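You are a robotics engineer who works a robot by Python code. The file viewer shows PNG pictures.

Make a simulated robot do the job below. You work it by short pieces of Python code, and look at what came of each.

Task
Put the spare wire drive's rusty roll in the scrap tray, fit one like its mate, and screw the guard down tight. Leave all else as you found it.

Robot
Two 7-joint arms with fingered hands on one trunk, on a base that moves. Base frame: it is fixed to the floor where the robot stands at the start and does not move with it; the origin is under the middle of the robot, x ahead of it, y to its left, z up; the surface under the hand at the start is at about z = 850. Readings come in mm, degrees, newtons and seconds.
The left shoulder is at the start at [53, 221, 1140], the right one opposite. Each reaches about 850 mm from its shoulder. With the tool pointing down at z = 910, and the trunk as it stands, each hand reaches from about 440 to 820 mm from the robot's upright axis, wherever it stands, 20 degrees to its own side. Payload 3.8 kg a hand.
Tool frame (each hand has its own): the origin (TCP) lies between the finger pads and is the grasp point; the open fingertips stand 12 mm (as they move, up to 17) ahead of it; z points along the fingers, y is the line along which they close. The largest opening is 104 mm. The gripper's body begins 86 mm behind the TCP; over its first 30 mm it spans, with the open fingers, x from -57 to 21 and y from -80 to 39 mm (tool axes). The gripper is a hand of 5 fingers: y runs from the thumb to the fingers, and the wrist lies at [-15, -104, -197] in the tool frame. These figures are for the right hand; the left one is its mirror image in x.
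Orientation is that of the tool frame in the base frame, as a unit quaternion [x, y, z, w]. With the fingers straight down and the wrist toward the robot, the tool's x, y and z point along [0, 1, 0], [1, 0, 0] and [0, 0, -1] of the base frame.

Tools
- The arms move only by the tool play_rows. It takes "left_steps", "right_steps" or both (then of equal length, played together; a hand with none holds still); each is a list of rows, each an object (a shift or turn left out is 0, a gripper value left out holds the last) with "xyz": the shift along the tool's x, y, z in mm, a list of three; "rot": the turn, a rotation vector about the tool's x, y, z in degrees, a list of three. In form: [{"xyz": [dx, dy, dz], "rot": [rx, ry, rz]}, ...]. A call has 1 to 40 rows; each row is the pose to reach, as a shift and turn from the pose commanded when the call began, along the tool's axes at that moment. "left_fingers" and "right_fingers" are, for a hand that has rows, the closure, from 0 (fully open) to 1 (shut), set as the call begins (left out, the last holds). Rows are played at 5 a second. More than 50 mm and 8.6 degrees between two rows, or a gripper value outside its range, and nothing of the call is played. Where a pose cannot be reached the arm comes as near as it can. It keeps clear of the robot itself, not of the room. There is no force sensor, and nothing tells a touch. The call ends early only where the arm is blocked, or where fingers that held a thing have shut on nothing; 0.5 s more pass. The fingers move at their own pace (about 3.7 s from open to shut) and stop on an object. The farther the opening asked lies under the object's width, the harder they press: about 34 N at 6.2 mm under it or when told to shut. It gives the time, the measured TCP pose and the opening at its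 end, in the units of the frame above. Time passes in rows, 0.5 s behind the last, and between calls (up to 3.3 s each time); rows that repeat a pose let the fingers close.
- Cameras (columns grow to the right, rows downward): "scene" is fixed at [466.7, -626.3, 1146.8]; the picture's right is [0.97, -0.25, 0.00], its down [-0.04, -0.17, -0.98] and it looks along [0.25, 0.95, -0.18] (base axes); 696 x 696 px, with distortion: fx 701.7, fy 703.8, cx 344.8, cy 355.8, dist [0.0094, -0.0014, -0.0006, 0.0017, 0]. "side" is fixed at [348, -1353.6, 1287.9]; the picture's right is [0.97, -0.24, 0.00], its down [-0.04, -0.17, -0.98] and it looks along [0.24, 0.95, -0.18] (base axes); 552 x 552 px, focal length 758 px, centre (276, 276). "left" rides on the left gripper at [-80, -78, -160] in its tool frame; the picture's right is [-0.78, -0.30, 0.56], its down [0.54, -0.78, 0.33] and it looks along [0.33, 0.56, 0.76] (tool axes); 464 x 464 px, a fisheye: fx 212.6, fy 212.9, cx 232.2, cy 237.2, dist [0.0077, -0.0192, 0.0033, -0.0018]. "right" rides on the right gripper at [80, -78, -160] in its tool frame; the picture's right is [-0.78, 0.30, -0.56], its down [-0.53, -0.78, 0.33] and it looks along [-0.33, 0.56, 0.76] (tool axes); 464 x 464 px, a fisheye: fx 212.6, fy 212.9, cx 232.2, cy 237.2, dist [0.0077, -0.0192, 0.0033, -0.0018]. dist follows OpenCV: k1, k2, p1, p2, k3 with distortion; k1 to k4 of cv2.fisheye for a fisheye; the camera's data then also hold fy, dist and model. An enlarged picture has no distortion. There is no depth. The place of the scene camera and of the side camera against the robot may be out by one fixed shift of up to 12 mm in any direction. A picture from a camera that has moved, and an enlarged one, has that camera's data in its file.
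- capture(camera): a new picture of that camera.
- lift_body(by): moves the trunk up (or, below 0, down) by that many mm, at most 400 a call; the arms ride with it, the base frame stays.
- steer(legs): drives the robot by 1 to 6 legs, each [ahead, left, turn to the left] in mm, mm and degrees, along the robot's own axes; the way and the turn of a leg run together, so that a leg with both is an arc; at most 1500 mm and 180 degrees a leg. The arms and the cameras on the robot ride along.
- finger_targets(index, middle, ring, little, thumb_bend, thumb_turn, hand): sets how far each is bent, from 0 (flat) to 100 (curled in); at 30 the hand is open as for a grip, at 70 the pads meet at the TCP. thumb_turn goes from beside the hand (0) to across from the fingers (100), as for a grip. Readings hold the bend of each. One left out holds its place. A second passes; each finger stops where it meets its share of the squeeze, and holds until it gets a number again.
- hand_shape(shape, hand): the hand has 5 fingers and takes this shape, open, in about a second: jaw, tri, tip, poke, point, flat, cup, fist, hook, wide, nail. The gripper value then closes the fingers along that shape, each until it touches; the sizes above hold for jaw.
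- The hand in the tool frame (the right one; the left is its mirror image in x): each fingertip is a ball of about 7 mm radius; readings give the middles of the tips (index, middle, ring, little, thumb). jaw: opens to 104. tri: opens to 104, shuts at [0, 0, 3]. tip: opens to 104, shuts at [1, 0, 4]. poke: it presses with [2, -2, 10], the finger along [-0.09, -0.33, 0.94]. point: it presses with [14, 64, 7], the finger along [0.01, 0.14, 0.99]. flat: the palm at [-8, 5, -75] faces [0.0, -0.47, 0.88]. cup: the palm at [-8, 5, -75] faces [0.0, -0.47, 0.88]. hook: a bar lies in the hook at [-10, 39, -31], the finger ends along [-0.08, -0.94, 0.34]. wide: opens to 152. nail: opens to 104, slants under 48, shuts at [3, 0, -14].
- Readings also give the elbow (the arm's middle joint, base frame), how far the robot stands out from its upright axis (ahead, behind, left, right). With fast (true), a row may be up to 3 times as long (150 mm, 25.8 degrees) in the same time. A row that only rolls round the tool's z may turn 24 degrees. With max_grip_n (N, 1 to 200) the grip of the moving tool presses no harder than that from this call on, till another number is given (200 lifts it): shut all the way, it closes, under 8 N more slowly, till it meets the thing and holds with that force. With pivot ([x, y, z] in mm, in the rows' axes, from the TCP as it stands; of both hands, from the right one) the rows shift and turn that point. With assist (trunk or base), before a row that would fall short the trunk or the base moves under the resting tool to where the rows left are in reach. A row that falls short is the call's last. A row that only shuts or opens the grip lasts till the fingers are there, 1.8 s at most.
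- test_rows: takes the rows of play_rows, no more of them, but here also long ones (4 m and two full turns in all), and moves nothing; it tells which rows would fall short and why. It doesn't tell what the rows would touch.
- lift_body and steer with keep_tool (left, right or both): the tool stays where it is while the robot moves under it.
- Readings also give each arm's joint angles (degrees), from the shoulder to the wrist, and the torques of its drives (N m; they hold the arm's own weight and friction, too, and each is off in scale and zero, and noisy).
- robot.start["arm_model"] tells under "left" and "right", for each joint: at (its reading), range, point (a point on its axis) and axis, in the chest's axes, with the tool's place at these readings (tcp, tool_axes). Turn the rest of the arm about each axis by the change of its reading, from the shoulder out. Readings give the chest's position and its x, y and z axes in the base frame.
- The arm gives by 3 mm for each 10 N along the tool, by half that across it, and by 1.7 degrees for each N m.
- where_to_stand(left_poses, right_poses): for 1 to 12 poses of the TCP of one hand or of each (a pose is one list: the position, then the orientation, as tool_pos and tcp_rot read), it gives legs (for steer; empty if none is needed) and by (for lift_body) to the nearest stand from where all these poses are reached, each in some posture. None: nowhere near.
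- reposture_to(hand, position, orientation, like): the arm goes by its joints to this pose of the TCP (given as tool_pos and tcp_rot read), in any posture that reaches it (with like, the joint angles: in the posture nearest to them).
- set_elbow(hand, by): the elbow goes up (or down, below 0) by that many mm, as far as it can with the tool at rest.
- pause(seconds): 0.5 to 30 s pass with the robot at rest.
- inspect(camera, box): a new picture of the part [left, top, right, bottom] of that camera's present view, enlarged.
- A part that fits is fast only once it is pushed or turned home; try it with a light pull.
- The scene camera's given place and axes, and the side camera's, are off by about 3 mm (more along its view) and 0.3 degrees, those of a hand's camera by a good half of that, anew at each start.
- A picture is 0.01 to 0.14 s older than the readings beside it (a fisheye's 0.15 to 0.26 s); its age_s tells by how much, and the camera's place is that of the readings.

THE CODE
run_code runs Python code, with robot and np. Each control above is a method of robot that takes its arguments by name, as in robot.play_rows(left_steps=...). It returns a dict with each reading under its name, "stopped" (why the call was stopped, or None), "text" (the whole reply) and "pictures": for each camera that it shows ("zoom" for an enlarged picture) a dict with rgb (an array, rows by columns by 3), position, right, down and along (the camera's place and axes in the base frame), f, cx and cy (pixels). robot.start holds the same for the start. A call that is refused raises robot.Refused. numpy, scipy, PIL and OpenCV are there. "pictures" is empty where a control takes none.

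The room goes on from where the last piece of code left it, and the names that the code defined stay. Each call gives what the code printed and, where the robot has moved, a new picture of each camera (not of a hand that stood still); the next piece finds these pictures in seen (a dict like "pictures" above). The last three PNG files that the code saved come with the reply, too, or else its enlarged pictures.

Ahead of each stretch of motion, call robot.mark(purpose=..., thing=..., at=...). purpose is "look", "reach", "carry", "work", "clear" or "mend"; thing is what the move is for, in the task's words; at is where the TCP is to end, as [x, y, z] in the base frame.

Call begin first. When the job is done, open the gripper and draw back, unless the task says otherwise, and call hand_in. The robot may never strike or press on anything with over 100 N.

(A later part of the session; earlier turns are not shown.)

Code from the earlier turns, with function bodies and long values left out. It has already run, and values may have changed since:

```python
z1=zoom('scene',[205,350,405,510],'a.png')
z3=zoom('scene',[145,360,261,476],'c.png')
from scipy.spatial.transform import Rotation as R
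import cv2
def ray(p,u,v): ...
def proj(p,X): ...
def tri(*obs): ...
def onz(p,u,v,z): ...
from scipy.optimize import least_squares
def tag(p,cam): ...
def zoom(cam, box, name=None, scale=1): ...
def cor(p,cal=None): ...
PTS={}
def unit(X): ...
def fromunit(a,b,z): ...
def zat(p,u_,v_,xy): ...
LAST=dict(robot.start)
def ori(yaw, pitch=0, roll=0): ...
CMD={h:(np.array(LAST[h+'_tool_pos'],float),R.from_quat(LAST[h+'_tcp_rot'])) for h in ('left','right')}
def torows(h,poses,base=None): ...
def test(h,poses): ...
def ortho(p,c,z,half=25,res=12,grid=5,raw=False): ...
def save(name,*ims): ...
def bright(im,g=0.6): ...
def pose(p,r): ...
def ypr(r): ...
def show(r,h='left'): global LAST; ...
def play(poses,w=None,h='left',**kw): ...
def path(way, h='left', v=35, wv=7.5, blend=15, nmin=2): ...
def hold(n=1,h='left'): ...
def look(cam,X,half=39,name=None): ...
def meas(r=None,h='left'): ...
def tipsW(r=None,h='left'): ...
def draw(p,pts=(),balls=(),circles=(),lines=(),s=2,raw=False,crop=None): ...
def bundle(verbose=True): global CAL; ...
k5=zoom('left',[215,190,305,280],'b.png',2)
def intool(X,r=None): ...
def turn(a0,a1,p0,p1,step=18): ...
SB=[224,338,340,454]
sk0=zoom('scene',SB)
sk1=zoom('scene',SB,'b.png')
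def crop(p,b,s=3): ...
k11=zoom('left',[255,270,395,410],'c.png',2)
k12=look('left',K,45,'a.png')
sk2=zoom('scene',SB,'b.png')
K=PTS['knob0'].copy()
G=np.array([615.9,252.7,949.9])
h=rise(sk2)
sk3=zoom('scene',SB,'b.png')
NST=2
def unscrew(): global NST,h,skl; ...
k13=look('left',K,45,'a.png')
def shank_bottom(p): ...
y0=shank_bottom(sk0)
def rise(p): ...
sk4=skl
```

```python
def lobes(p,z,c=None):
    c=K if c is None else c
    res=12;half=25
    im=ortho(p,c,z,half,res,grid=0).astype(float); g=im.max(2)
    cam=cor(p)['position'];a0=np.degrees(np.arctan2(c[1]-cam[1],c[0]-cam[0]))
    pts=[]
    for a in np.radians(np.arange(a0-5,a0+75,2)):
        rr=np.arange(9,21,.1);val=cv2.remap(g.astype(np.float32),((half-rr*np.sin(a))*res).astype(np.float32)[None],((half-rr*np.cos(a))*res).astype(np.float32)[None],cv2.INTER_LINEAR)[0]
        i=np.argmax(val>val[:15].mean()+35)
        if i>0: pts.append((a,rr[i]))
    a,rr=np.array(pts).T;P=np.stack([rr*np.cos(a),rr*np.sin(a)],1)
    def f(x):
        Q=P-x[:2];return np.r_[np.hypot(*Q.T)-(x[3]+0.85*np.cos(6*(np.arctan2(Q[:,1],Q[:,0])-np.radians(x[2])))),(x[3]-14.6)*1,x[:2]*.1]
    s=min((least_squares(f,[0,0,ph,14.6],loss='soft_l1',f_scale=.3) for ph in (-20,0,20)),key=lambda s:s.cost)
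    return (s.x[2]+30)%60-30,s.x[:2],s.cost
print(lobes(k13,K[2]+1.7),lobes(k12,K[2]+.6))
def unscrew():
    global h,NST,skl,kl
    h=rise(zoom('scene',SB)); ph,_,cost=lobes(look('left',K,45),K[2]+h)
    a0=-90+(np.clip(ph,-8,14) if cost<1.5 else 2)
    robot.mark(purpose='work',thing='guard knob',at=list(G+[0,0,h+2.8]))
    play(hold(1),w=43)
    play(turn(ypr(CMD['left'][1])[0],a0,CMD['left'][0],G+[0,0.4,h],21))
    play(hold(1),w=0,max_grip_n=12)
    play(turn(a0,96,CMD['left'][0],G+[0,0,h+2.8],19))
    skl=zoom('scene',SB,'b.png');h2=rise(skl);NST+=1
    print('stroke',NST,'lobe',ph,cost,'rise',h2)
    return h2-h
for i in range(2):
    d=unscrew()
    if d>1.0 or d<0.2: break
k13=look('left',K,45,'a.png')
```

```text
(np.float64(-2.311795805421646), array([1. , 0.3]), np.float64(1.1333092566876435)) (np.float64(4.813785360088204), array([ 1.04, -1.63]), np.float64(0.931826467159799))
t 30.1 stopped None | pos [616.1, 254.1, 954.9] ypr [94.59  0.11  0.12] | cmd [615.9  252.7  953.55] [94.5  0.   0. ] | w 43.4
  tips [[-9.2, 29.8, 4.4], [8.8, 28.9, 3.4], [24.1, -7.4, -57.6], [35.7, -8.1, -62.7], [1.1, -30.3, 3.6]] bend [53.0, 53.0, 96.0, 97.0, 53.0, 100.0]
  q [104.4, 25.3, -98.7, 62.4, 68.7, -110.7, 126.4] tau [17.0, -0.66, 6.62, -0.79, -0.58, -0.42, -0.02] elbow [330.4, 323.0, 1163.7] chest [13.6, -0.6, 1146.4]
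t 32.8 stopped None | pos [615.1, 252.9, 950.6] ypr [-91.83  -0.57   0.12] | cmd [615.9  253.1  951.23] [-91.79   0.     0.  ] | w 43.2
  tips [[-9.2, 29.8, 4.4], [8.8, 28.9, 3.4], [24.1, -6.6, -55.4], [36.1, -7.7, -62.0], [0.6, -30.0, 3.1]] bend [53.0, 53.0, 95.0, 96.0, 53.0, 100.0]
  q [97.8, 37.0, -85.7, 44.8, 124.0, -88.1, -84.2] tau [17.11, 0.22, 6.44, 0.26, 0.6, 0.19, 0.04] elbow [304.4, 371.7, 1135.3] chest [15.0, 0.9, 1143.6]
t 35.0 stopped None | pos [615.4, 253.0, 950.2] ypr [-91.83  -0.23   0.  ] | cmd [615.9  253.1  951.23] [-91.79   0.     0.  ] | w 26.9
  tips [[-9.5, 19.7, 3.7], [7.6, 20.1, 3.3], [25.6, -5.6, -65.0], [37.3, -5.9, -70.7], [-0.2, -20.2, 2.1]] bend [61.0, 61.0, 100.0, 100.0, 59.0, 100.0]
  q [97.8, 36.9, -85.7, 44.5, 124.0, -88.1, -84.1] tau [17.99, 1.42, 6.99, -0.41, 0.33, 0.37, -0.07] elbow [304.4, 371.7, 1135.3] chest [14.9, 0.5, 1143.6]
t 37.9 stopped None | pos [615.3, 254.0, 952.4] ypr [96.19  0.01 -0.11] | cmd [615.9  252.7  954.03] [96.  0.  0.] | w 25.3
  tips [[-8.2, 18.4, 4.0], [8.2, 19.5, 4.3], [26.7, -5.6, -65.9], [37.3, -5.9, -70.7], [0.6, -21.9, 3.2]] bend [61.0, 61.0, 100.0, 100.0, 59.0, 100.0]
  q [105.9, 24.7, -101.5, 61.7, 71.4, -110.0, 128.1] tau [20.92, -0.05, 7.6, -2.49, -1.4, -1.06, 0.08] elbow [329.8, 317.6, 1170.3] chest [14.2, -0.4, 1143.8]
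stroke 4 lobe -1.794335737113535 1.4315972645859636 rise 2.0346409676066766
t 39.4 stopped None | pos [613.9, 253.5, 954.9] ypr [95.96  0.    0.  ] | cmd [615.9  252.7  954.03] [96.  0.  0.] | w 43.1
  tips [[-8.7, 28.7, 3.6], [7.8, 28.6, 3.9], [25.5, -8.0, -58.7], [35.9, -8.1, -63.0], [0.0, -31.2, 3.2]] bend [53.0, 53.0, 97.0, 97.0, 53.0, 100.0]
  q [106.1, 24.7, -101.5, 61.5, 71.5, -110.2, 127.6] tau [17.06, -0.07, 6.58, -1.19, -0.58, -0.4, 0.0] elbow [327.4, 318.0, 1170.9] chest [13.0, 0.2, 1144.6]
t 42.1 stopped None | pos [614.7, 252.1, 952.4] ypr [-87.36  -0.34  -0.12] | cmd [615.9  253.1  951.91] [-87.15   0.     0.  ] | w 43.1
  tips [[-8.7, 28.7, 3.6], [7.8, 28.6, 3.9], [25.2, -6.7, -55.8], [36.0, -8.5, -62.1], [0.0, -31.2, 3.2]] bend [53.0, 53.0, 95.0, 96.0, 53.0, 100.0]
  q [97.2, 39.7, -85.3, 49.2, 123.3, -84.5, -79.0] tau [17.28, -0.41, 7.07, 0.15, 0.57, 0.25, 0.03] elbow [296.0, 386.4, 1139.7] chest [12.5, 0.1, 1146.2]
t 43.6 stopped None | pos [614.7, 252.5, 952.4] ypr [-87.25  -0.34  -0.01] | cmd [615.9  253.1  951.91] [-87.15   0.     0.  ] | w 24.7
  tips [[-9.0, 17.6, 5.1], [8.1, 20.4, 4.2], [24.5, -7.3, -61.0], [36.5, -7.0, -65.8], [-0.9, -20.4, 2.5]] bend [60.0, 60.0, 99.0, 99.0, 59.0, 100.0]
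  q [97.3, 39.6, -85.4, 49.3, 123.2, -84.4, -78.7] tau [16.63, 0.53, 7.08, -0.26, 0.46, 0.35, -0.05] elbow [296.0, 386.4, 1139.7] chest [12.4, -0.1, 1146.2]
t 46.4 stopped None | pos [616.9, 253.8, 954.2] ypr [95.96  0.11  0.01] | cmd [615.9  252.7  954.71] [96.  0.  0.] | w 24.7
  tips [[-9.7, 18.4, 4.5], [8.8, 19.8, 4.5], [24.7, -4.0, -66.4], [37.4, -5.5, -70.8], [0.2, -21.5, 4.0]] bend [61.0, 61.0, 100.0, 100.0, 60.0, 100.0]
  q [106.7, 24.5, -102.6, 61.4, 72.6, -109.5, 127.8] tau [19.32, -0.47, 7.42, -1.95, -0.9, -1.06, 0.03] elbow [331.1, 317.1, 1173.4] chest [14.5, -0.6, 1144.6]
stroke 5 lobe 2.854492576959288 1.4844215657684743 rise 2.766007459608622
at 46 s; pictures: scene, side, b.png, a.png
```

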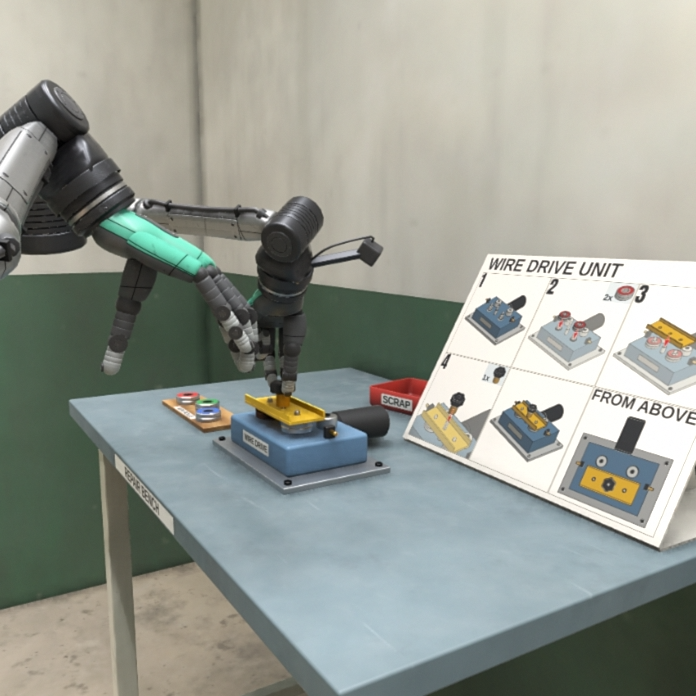

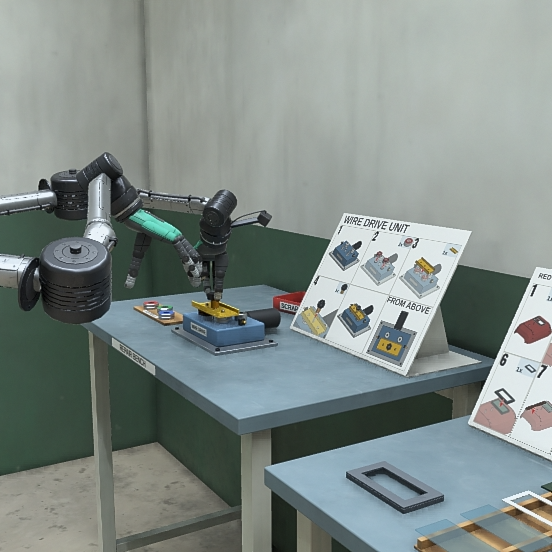

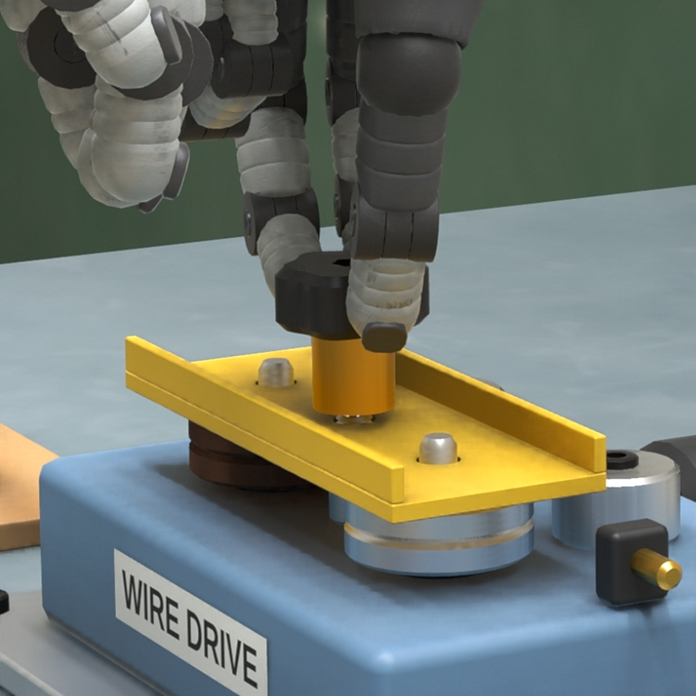

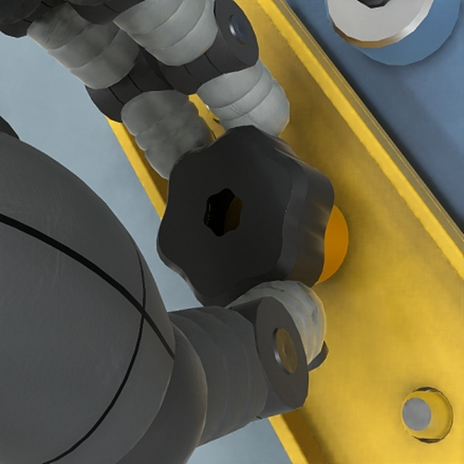

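```python
HR=[]
def unscrew():
    global h,NST,skl,kl
    h=rise(zoom('scene',SB))
    robot.mark(purpose='work',thing='guard knob',at=list(G+[0,0,h+3.2]))
    play(hold(1),w=43)
    h=rise(zoom('scene',SB)); HR.append(h); ph,_,cost=lobes(look('left',K,45),K[2]+h)
    a0=-90+(np.clip(ph,-8,14) if cost<2.5 else 2)
    play(turn(ypr(CMD['left'][1])[0],a0,CMD['left'][0],G+[0.5,0.4,h],21))
    play(hold(1),w=0,max_grip_n=12)
    play(turn(a0,96,CMD['left'][0],G+[0,0,h+3.2],19))
    skl=zoom('scene',SB,'b.png');h2=rise(skl);NST+=1
    print('stroke',NST,'lobe',ph,cost,'released height',h,'rise',h2)
    return h2-h
for i in range(2):
    d=unscrew()
    if d>1.05 or d<0.3: break
k13=look('left',K,45,'a.png')
```

```text
t 48.1 stopped None | pos [616.8, 253.6, 954.9] ypr [95.84  0.11  0.01] | cmd [615.9  252.7  954.71] [96.  0.  0.] | w 41.1
  tips [[-7.8, 28.4, 3.9], [8.7, 28.5, 4.0], [25.2, -5.7, -56.4], [36.2, -8.9, -62.2], [-0.1, -30.7, 3.3]] bend [53.0, 54.0, 96.0, 97.0, 54.0, 100.0]
  q [106.9, 24.6, -102.6, 61.6, 72.6, -109.6, 127.7] tau [17.27, -0.51, 6.66, -1.35, -0.58, -0.4, -0.04] elbow [329.4, 313.8, 1173.3] chest [14.8, 1.1, 1145.6]
t 51.1 stopped None | pos [615.8, 254.5, 954.4] ypr [-89.66  -0.23  -0.23] | cmd [616.4  253.1  952.62] [-89.33   0.     0.  ] | w 41.1
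  tips [[-7.8, 28.4, 3.9], [8.7, 28.5, 4.0], [25.5, -6.7, -55.1], [36.2, -8.9, -62.2], [-0.1, -30.7, 3.3]] bend [53.0, 54.0, 95.0, 97.0, 54.0, 100.0]
  q [98.1, 37.8, -86.4, 46.2, 124.2, -86.6, -81.6] tau [17.37, -0.47, 6.78, -0.05, 0.68, 0.07, 0.0] elbow [298.6, 375.9, 1138.5] chest [13.9, -0.2, 1146.7]
t 52.6 stopped None | pos [616.0, 254.3, 954.0] ypr [-89.54  -0.11  -0.23] | cmd [616.4  253.1  952.62] [-89.33   0.     0.  ] | w 25.5
  tips [[-9.4, 19.9, 3.3], [9.2, 18.5, 3.5], [25.0, -7.7, -60.9], [36.4, -7.1, -67.4], [-0.5, -21.0, 2.9]] bend [60.0, 61.0, 99.0, 100.0, 60.0, 100.0]
  q [98.1, 37.8, -86.4, 46.3, 124.1, -86.5, -81.5] tau [17.62, 0.42, 7.15, 0.06, 0.64, 0.21, -0.02] elbow [298.6, 375.9, 1138.5] chest [14.0, -0.3, 1146.7]
t 55.4 stopped None | pos [614.9, 254.3, 955.8] ypr [95.96 -0.22 -0.24] | cmd [615.9  252.7  955.82] [96.  0.  0.] | w 23.4
  tips [[-8.8, 18.2, 4.7], [9.1, 17.2, 4.6], [25.0, -3.9, -66.1], [36.2, -5.7, -71.0], [1.0, -21.3, 3.2]] bend [61.0, 61.0, 100.0, 100.0, 59.0, 100.0]
  q [108.0, 24.5, -105.1, 62.2, 74.3, -108.6, 128.7] tau [19.82, 0.25, 7.32, -2.92, -1.51, -0.69, 0.11] elbow [328.2, 317.5, 1175.8] chest [14.4, -0.6, 1146.5]
stroke 6 lobe 0.66828867736821 0.9375258739881388 released height 2.719049070933497 rise 3.4418958567448072
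t 57.1 stopped None | pos [614.5, 254.2, 955.0] ypr [96.07  0.01 -0.11] | cmd [615.9  252.7  955.82] [96.  0.  0.] | w 40.4
  tips [[-8.7, 28.7, 3.7], [8.6, 28.1, 3.4], [25.1, -7.0, -56.0], [37.1, -7.0, -63.4], [-0.3, -29.7, 3.4]] bend [53.0, 54.0, 96.0, 97.0, 55.0, 100.0]
  q [108.1, 24.4, -105.0, 61.8, 74.5, -108.7, 128.2] tau [17.11, -0.95, 6.54, -1.53, -0.59, -0.43, -0.03] elbow [328.2, 317.5, 1175.8] chest [14.0, -0.4, 1146.6]
t 59.8 stopped None | pos [613.8, 255.0, 954.6] ypr [-84.38  -0.46   0.09] | cmd [616.4  253.1  953.32] [-84.21   0.     0.  ] | w 40.4
  tips [[-8.7, 28.7, 3.7], [8.6, 28.1, 3.4], [25.2, -7.7, -55.2], [35.6, -8.4, -62.0], [-0.8, -28.4, 2.5]] bend [53.0, 54.0, 95.0, 96.0, 55.0, 100.0]
  q [98.4, 41.5, -87.4, 52.2, 124.4, -81.6, -75.8] tau [16.18, -0.65, 7.42, -0.14, 0.67, 0.18, 0.0] elbow [291.6, 392.8, 1144.1] chest [14.0, -0.6, 1146.9]
t 61.1 stopped None | pos [614.0, 255.0, 954.1] ypr [-84.16  -0.23   0.1 ] | cmd [616.4  253.1  953.32] [-84.21   0.     0.  ] | w 28.4
  tips [[-9.7, 20.0, 4.0], [9.2, 19.9, 2.8], [25.2, -7.5, -60.2], [35.9, -8.1, -65.9], [-0.3, -21.0, 2.1]] bend [60.0, 60.0, 98.0, 100.0, 58.0, 100.0]
  q [98.4, 41.4, -87.5, 52.1, 124.4, -81.5, -75.7] tau [16.69, -0.4, 7.7, -0.24, 0.71, 0.37, -0.02] elbow [291.6, 392.8, 1144.1] chest [13.8, -0.3, 1146.9]
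t 63.9 stopped None | pos [616.5, 252.0, 955.2] ypr [95.96 -0.22 -0.13] | cmd [615.9  252.7  956.52] [96.  0.  0.] | w 27.3
  tips [[-9.5, 19.1, 3.4], [9.5, 19.7, 3.7], [24.4, -3.8, -67.0], [36.9, -5.4, -69.8], [0.6, -21.9, 3.5]] bend [61.0, 60.0, 100.0, 100.0, 59.0, 100.0]
  q [109.6, 24.0, -107.3, 62.1, 76.4, -107.9, 128.8] tau [20.22, -0.24, 7.17, -2.72, -1.22, -0.95, 0.09] elbow [327.5, 313.8, 1181.3] chest [14.0, 1.0, 1143.2]
stroke 7 lobe 5.789035201681685 0.5119232254270076 released height 3.4228082256723047 rise 4.163668458012846
at 64 s; pictures: scene, side, b.png, a.png
```

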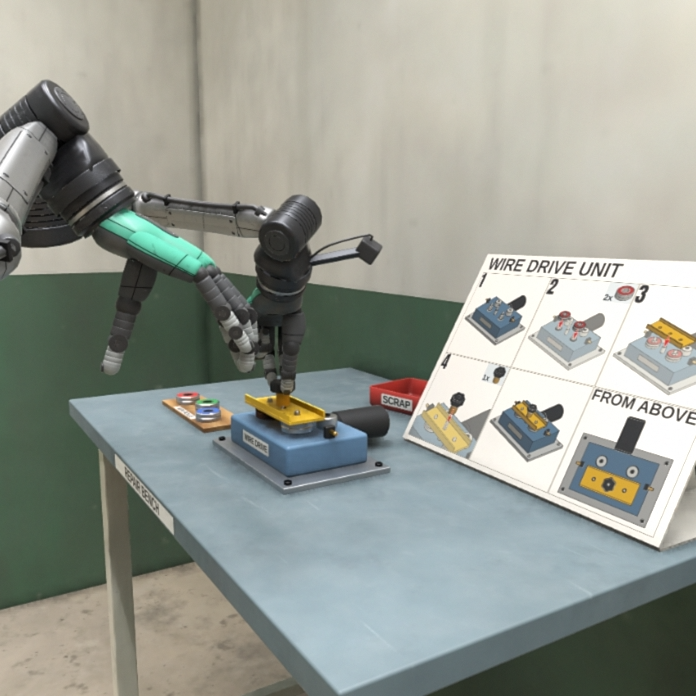

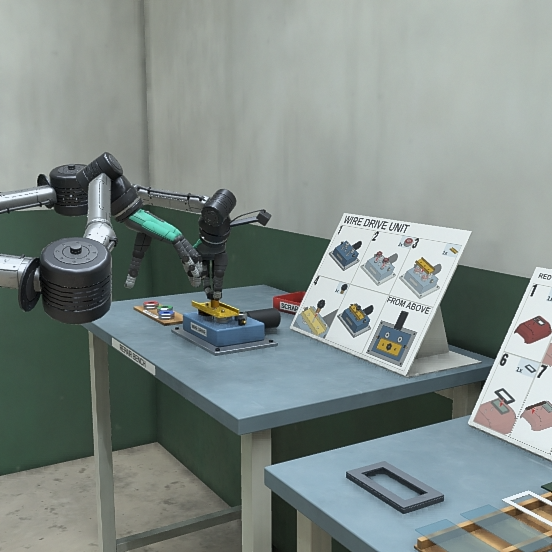

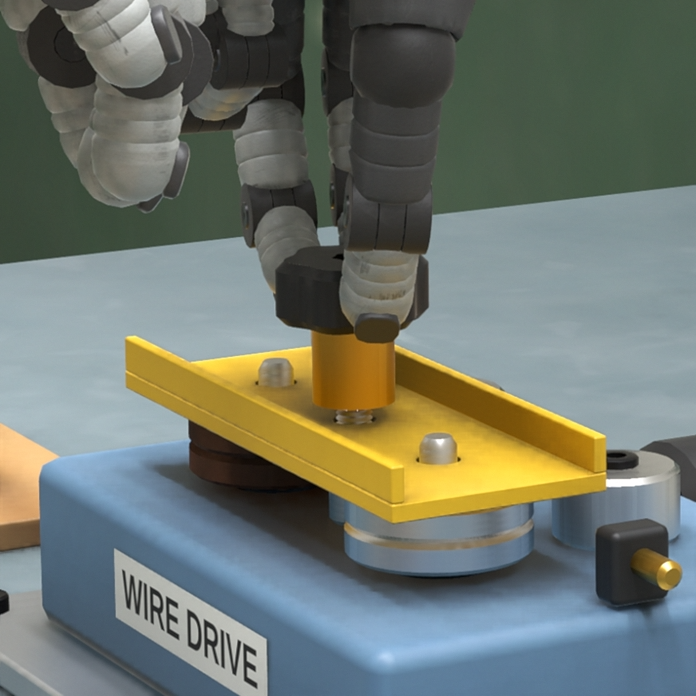

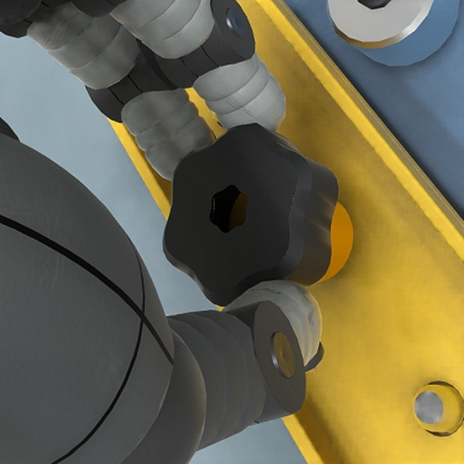

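```python
_show=show
def show(r,h='left'):
    global LAST
    LAST=r
    print('t',r['time'],r['stopped'],'| pos',r[h+'_tool_pos'],ypr(R.from_quat(r[h+'_tcp_rot'])),'| cmd',CMD[h][0],'| w',r[h+'_gripper_width'],'tau',r[h+'_joint torques'])
for i in range(3):
    d=unscrew()
    if d>1.0 or d<0.45 or HR[-1]-HR[-2]<0.45: break
k13=look('left',K,45,'a.png')
```

```text
t 65.2 None | pos [614.9, 253.3, 957.4] [95.85 -0.22 -0.13] | cmd [615.9  252.7  956.52] | w 43.0 tau [16.95, -0.44, 6.49, -1.67, -0.58, -0.42, -0.01]
t 67.8 None | pos [617.6, 254.4, 955.7] [-86.79  -0.35   0.1 ] | cmd [616.4  253.1  954.08] | w 42.6 tau [16.52, -0.76, 6.99, -0.29, 0.58, 0.12, 0.0]
t 69.3 None | pos [616.9, 253.6, 954.7] [-86.56  -0.23   0.11] | cmd [616.4  253.1  954.08] | w 23.4 tau [16.42, 0.42, 6.84, -0.67, 0.37, -0.16, 0.01]
t 72.2 None | pos [613.8, 253.0, 955.9] [95.96  0.23 -0.1 ] | cmd [615.9  252.7  957.28] | w 22.5 tau [19.26, -0.19, 6.89, -2.78, -1.25, -0.39, 0.07]
stroke 8 lobe 3.4311975913552004 0.5939054179866969 released height 4.179294020736176 rise 4.825020768142887
t 73.7 None | pos [614.9, 254.3, 957.6] [95.96  0.23 -0.1 ] | cmd [615.9  252.7  957.28] | w 42.8 tau [17.02, -0.48, 6.3, -2.21, -0.61, -0.43, 0.01]
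t 76.4 None | pos [615.8, 254.0, 956.6] [-84.16  -0.12   0.11] | cmd [616.4  253.1  954.75] | w 42.1 tau [16.77, -0.28, 7.47, -0.33, 0.72, 0.14, -0.02]
t 77.9 None | pos [615.4, 254.2, 956.6] [-84.16  -0.23  -0.01] | cmd [616.4  253.1  954.75] | w 26.5 tau [17.25, -0.82, 8.22, -0.52, 0.75, 0.49, -0.01]
t 80.7 None | pos [615.4, 253.5, 958.4] [96.07  0.    0.  ] | cmd [615.9  252.7  957.95] | w 26.0 tau [17.04, -0.21, 6.23, -2.55, -0.69, -0.72, 0.0]
stroke 9 lobe 5.9437595308657905 0.32504688221922495 released height 4.845489933541582 rise 7.358310702806927
at 81 s; pictures: scene, side, b.png, a.png
```

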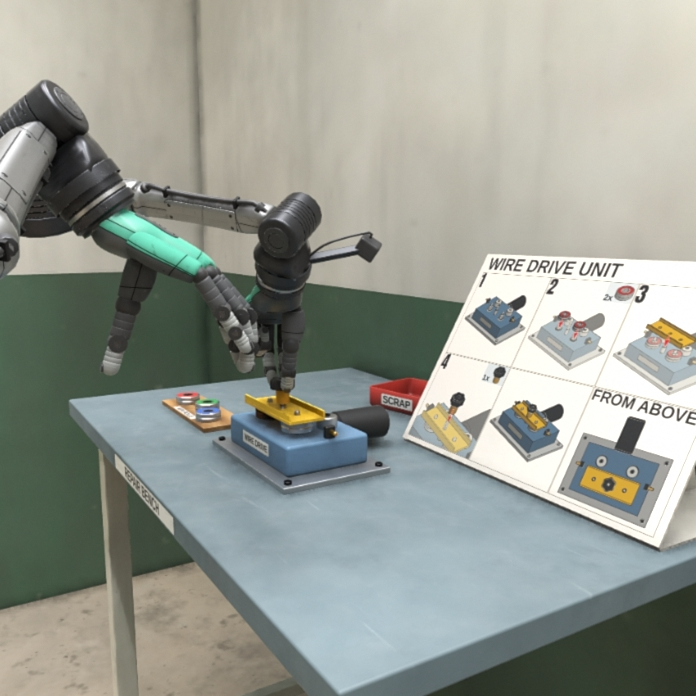

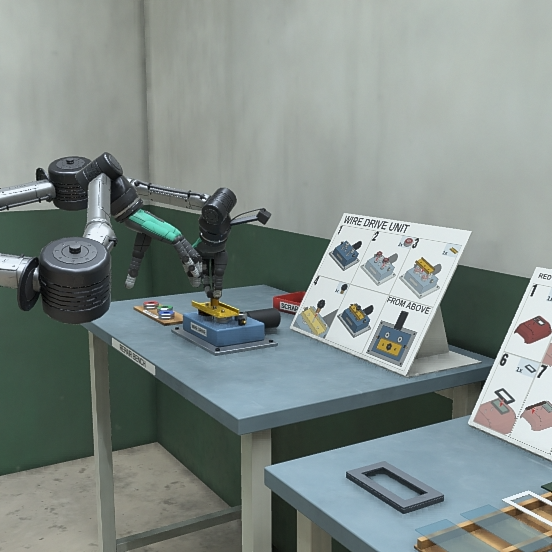

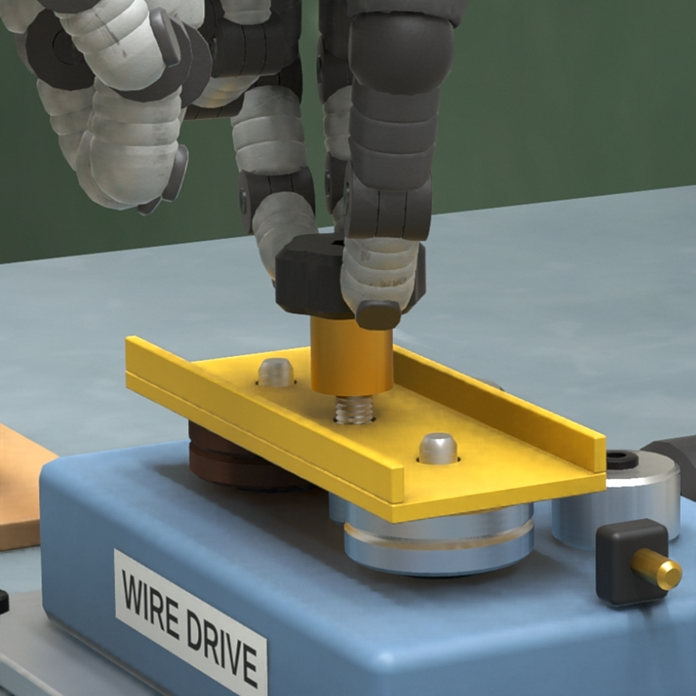

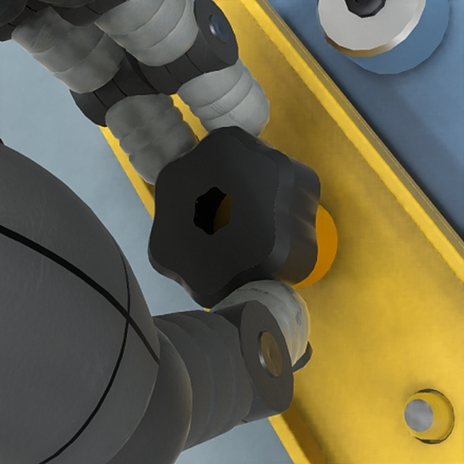

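```python
C0=(PTS['pinL']+PTS['pinR'])/2; v=PTS['s2']-PTS['s1']; v[2]=0; v/=np.linalg.norm(v); u=np.array([v[1],-v[0],0]); UV=(u.copy(),v.copy()); UY=np.degrees(np.arctan2(u[1],u[0]));print(UY,C0)
X,e=tri((cor(z1),274,553),(cor(k5),323,127.5),(cor(k11),33.3,175.3));print('plate corner',X,e,'table',zat(z1,274,572,X))
print('wood bottom',zat(z3,352,437,PTS['woodNR']))
d=K-cor(skl)['position'];d[2]=0;d/=np.linalg.norm(d)
print('knob bottom',zat(skl,352,396,K-9*d),'at start',zat(sk0,354,429.5,K-9*d),LAST['left_tool_pos'])
KFREE=(dict(LAST),k13,skl)
KP=fromunit(-95,125,0);print(KP)
robot.mark(purpose='carry',thing='guard knob',at=[KP[0],KP[1],880])
p=CMD['left'][0]
rows=[(p+[0,0,dz],ori(96)) for dz in (2,5,9,14,20,27)]
r=play(rows)
s=zoom('scene',SB,'b.png');k14=look('left',K+[0,0,25],45,'a.png')
```

```text
16.73798961630002 [615.44 253.1  925.9 ]
plate corner [594.29 127.33 857.24] [0.06 0.08 0.02] table [594.11 127.36 850.61]
wood bottom [518.85 406.8  851.1 ]
knob bottom [613.56 244.18 928.27] at start [613.85 244.14 920.8 ] [615.4, 253.5, 958.4]
[488.46 345.44   0.  ]
t 82.3 None | pos [614.8, 254.2, 985.9] [95.96  0.    0.  ] | cmd [615.9  252.7  984.95] | w 25.0 tau [17.35, -1.11, 6.33, -2.48, -0.65, -0.44, -0.03]
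at 82 s; pictures: scene, left, side, b.png, a.png
```

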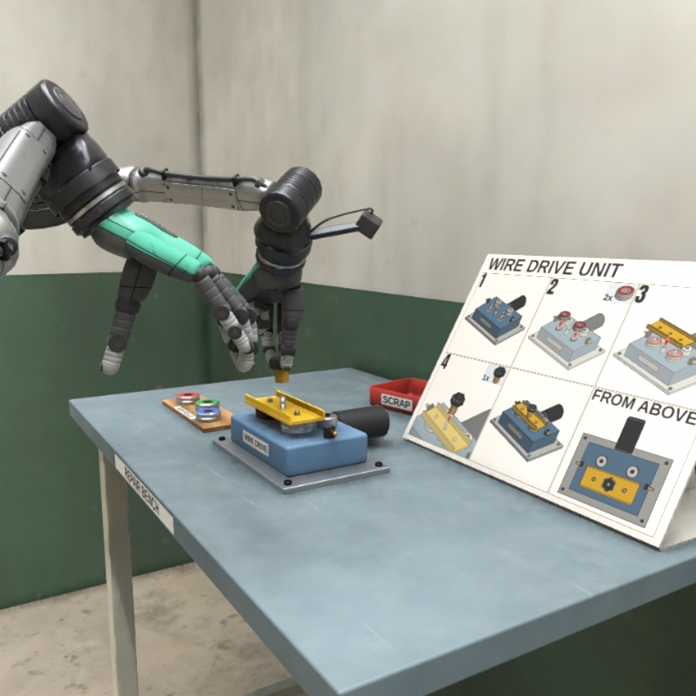

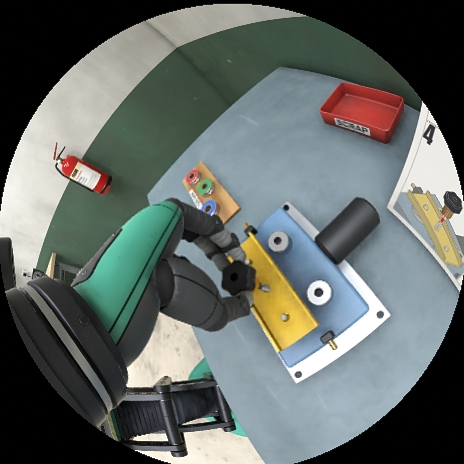

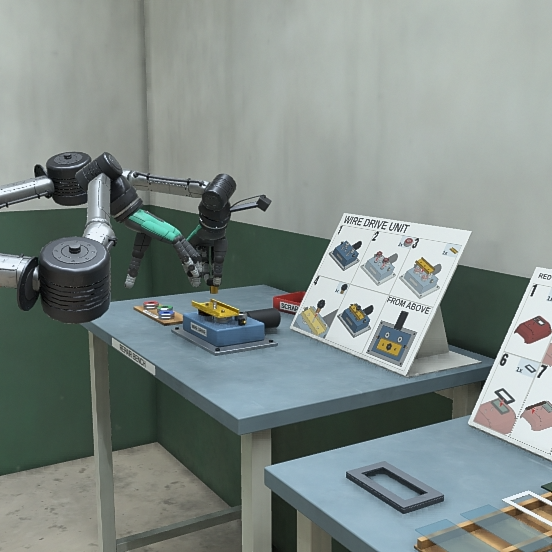

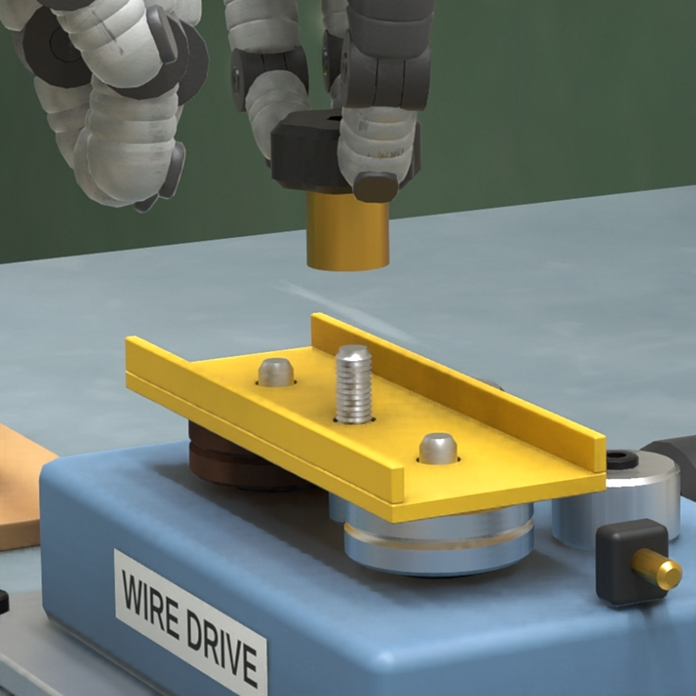

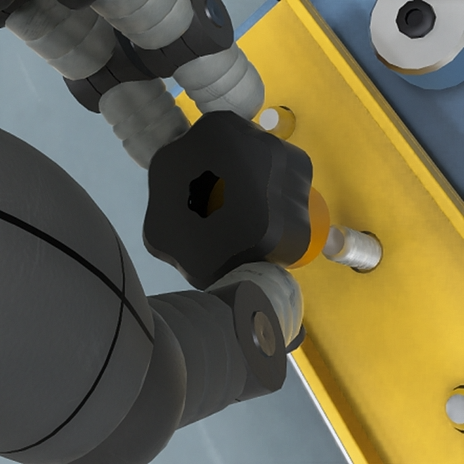

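```python
KUP=(dict(LAST),k14,s); sguard0=s
print('stud top',zat(s,353,348,K))
way=[([KP[0],KP[1],965],ori(25)),([KP[0],KP[1],883],ori(UY))]
ps=path(way,blend=40)
print(test('left',ps)['text'])
r=play(ps);_show(r)
s=look('scene',[KP[0],KP[1],875],58,'b.png');k15=look('left',[KP[0],KP[1],875],45,'a.png')
```

```text
stud top [615.4  253.   936.81]
every row is in reach
left fingertips at the last pose, as now bent (base frame): [[510.0, 343.0, 880.0], [505.0, 360.0, 880.0], [477.0, 369.0, 949.0], [473.0, 380.0, 955.0], [468.0, 340.0, 881.0]]
t 85.6 None | pos [486.7, 345.3, 882.7] [16.67  0.28 -0.21] | cmd [488.46 345.44 883.  ] | w 25.0 tau [7.7, -3.84, 8.55, 0.25, -0.71, 0.45, 0.04]
t 85.6 stopped None | pos [486.7, 345.3, 882.7] ypr [16.67  0.28 -0.21] | cmd [488.46 345.44 883.  ] [16.74  0.    0.  ] | w 25.0
  tips [[-8.8, 20.9, 3.9], [8.7, 19.8, 3.8], [25.4, -3.7, -64.7], [37.1, -5.2, -71.3], [-0.4, -21.1, 2.8]] bend [60.0, 60.0, 100.0, 100.0, 60.0, 100.0]
  q [117.9, 83.4, -120.8, 122.1, 51.6, -60.8, 67.4] tau [7.7, -3.84, 8.55, 0.25, -0.71, 0.45, 0.04] elbow [111.2, 506.7, 1145.8] chest [13.2, 0.5, 1145.9]
at 86 s; pictures: scene, left, side, b.png, a.png
```

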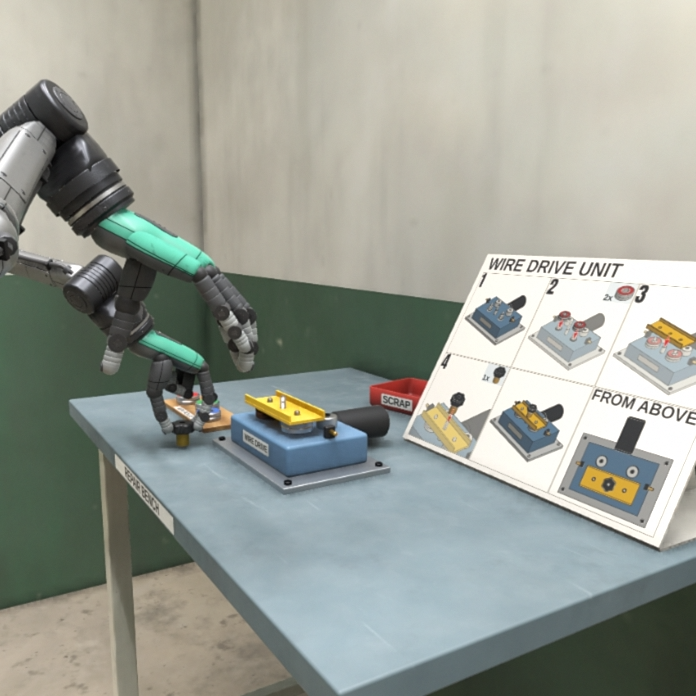

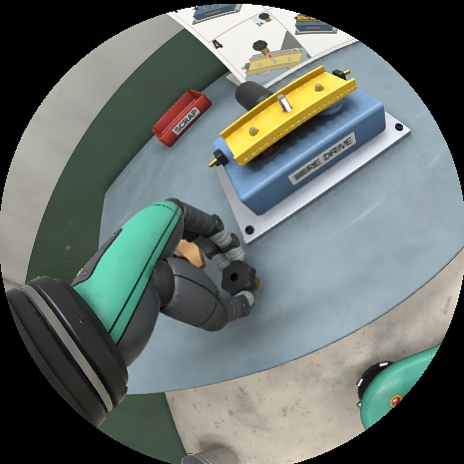

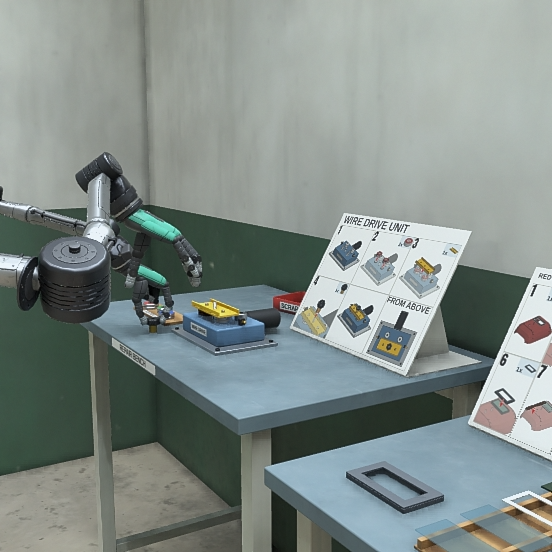

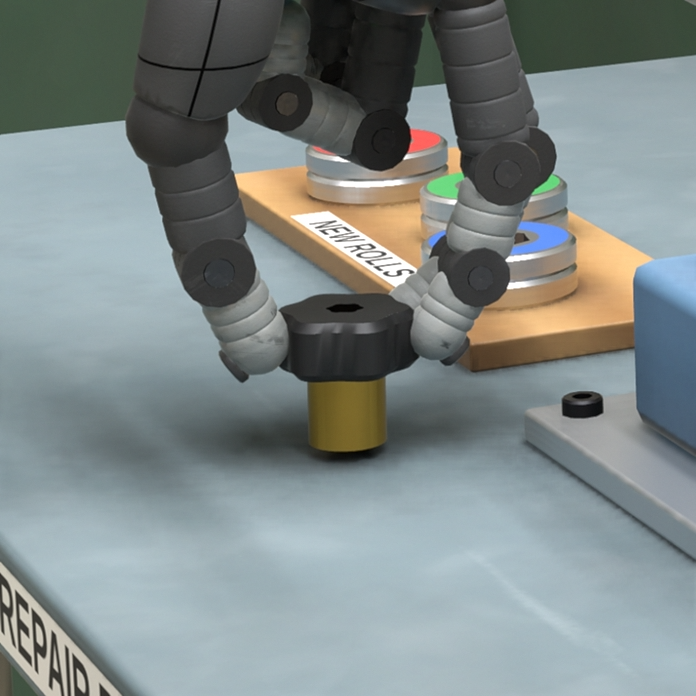

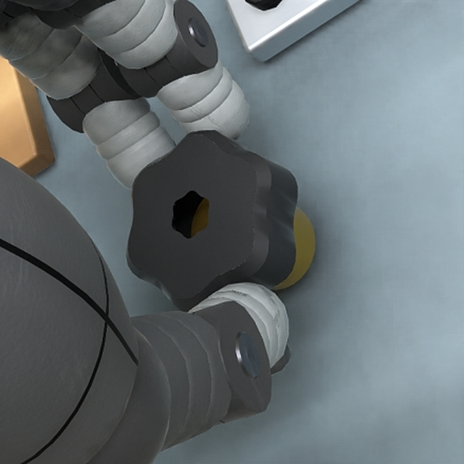

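```python
r=play([([KP[0],KP[1],z],ori(UY)) for z in (881.5,880.5)])
robot.mark(purpose='clear',thing='guard knob',at=[KP[0],KP[1],880.5])
r=play(hold(1),w=46)
s=look('scene',[KP[0],KP[1],875],58,'c.png');k15=look('left',[KP[0],KP[1],875],45);KDOWN=(dict(LAST),k15,s)
GG=np.array([615.7,253.0,926.0])
robot.mark(purpose='reach',thing='guard',at=list(GG))
r=play(path([([KP[0],KP[1],935],ori(UY)),([KP[0]+30,KP[1]-22,972],ori(UY)),(GG+[0,0,46],ori(UY)),(GG+[0,0,22],ori(UY))],blend=20,v=30),w=68)
s=zoom('scene',SB,'b.png');k16=look('left',GG,55,'a.png')
```

```text
t 86.1 None | pos [486.1, 345.8, 881.9] [16.67  0.28 -0.21] | cmd [488.46 345.44 880.5 ] | w 25.0 tau [7.88, -3.87, 8.68, 0.01, -0.69, 0.42, 0.03]
t 87.8 None | pos [486.0, 345.8, 882.1] [16.67  0.28 -0.21] | cmd [488.46 345.44 880.5 ] | w 45.4 tau [7.94, -3.33, 8.52, 0.29, -0.61, 0.37, -0.02]
t 90.5 None | pos [615.7, 253.4, 948.3] [16.67  0.28 -0.21] | cmd [615.7 253.  948. ] | w 69.1 tau [14.57, -1.73, 9.08, -1.32, -0.68, 0.28, 0.02]
at 90 s; pictures: scene, left, side, c.png, b.png, a.png
```

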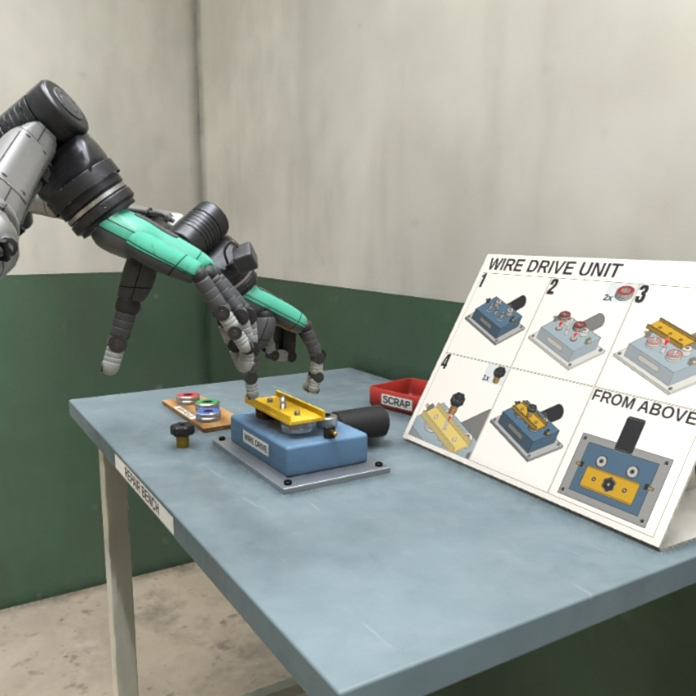

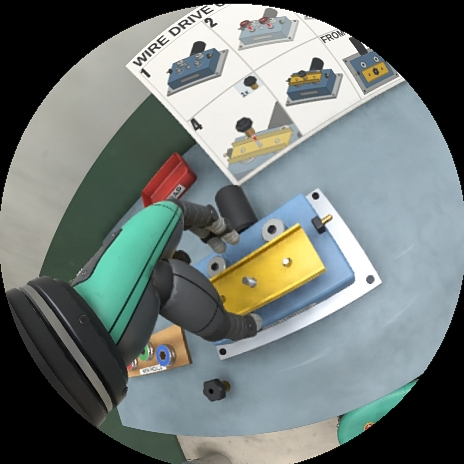

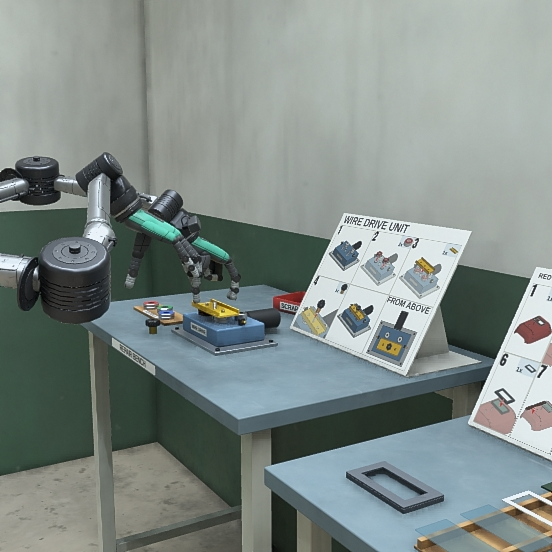

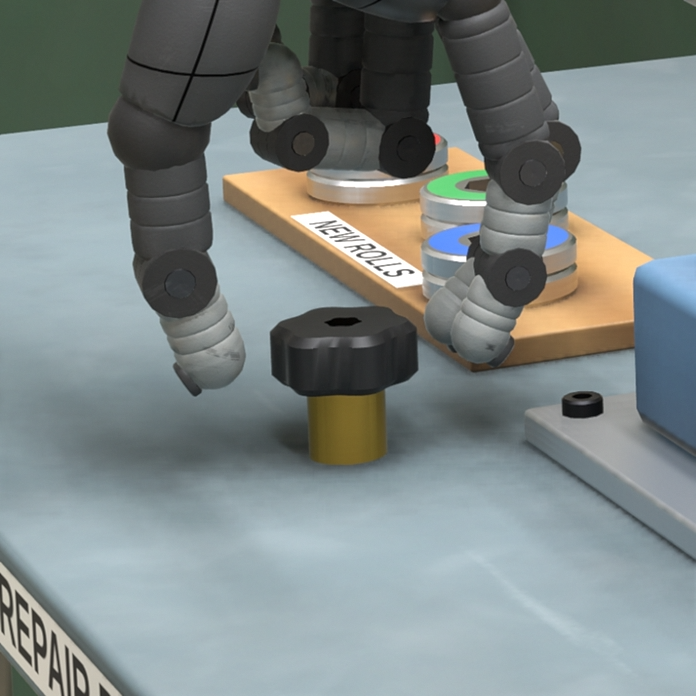

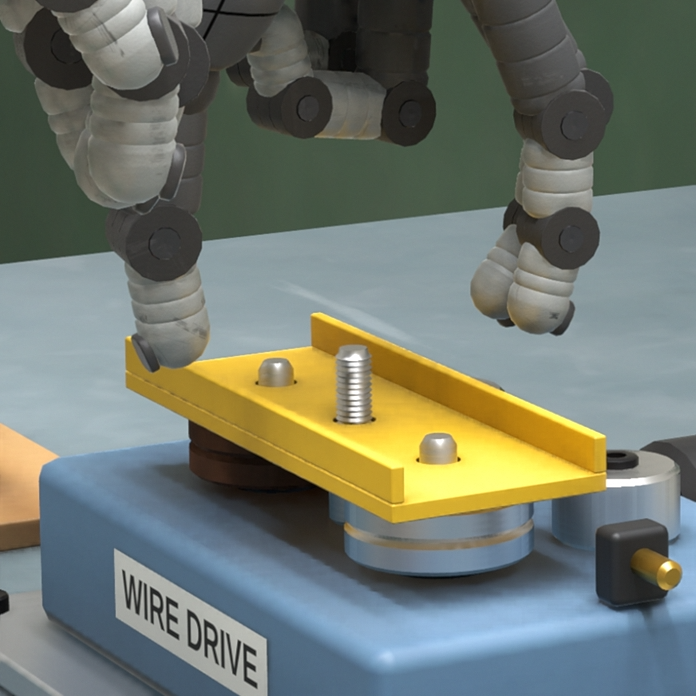

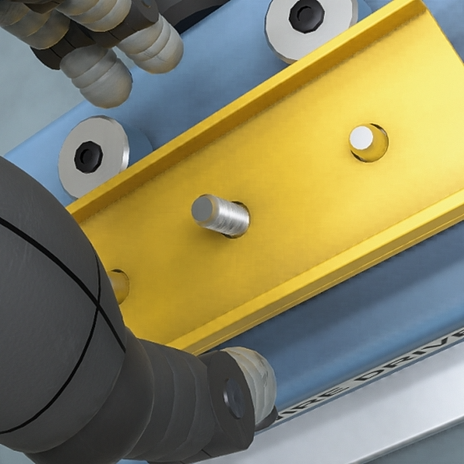

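```python
print('stud by hand cam',onz(cor(k16),203,209,936.8),'pinR',onz(cor(k16),361,138,925.9),PTS['pinR'])
kk=look('left',[KP[0],KP[1],882],39)
r=play(path([(GG,ori(UY))],v=12))
r=play(hold(1),w=0,max_grip_n=10);_show(r)
s=zoom('scene',SB,'b.png');k17=look('left',GG,55,'a.png');k17r=look('right',GG,39,'c.png')
GSEAT=(dict(LAST),k17,s,k17r)
```

```text
stud by hand cam [615.07 252.93 936.8 ] pinR [626.66 214.88 925.9 ] [626.85 214.63 925.88]
t 91.5 None | pos [616.9, 254.3, 927.7] [16.74  0.34 -0.11] | cmd [615.7 253.  926. ] | w 69.1 tau [14.07, -2.15, 8.99, -1.55, -0.71, 0.39, 0.0]
t 94.0 None | pos [616.6, 253.8, 927.6] [16.83  0.25 -0.04] | cmd [615.7 253.  926. ] | w 42.6 tau [13.16, -2.14, 8.36, -0.36, -0.15, 0.1, 0.04]
t 94.0 stopped None | pos [616.6, 253.8, 927.6] ypr [16.83  0.25 -0.04] | cmd [615.7 253.  926. ] [16.74  0.    0.  ] | w 42.6
  tips [[-8.5, 27.6, 4.1], [8.2, 27.8, 3.5], [25.2, -5.3, -65.1], [35.8, -7.2, -68.5], [0.3, -32.3, 2.8]] bend [54.0, 54.0, 100.0, 100.0, 52.0, 100.0]
  q [115.7, 50.8, -114.7, 95.8, 64.4, -61.5, 71.1] tau [13.16, -2.14, 8.36, -0.36, -0.15, 0.1, 0.04] elbow [255.0, 429.6, 1187.8] chest [13.5, 0.4, 1145.6]
at 94 s; pictures: scene, left, side, b.png, a.png, c.png
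```

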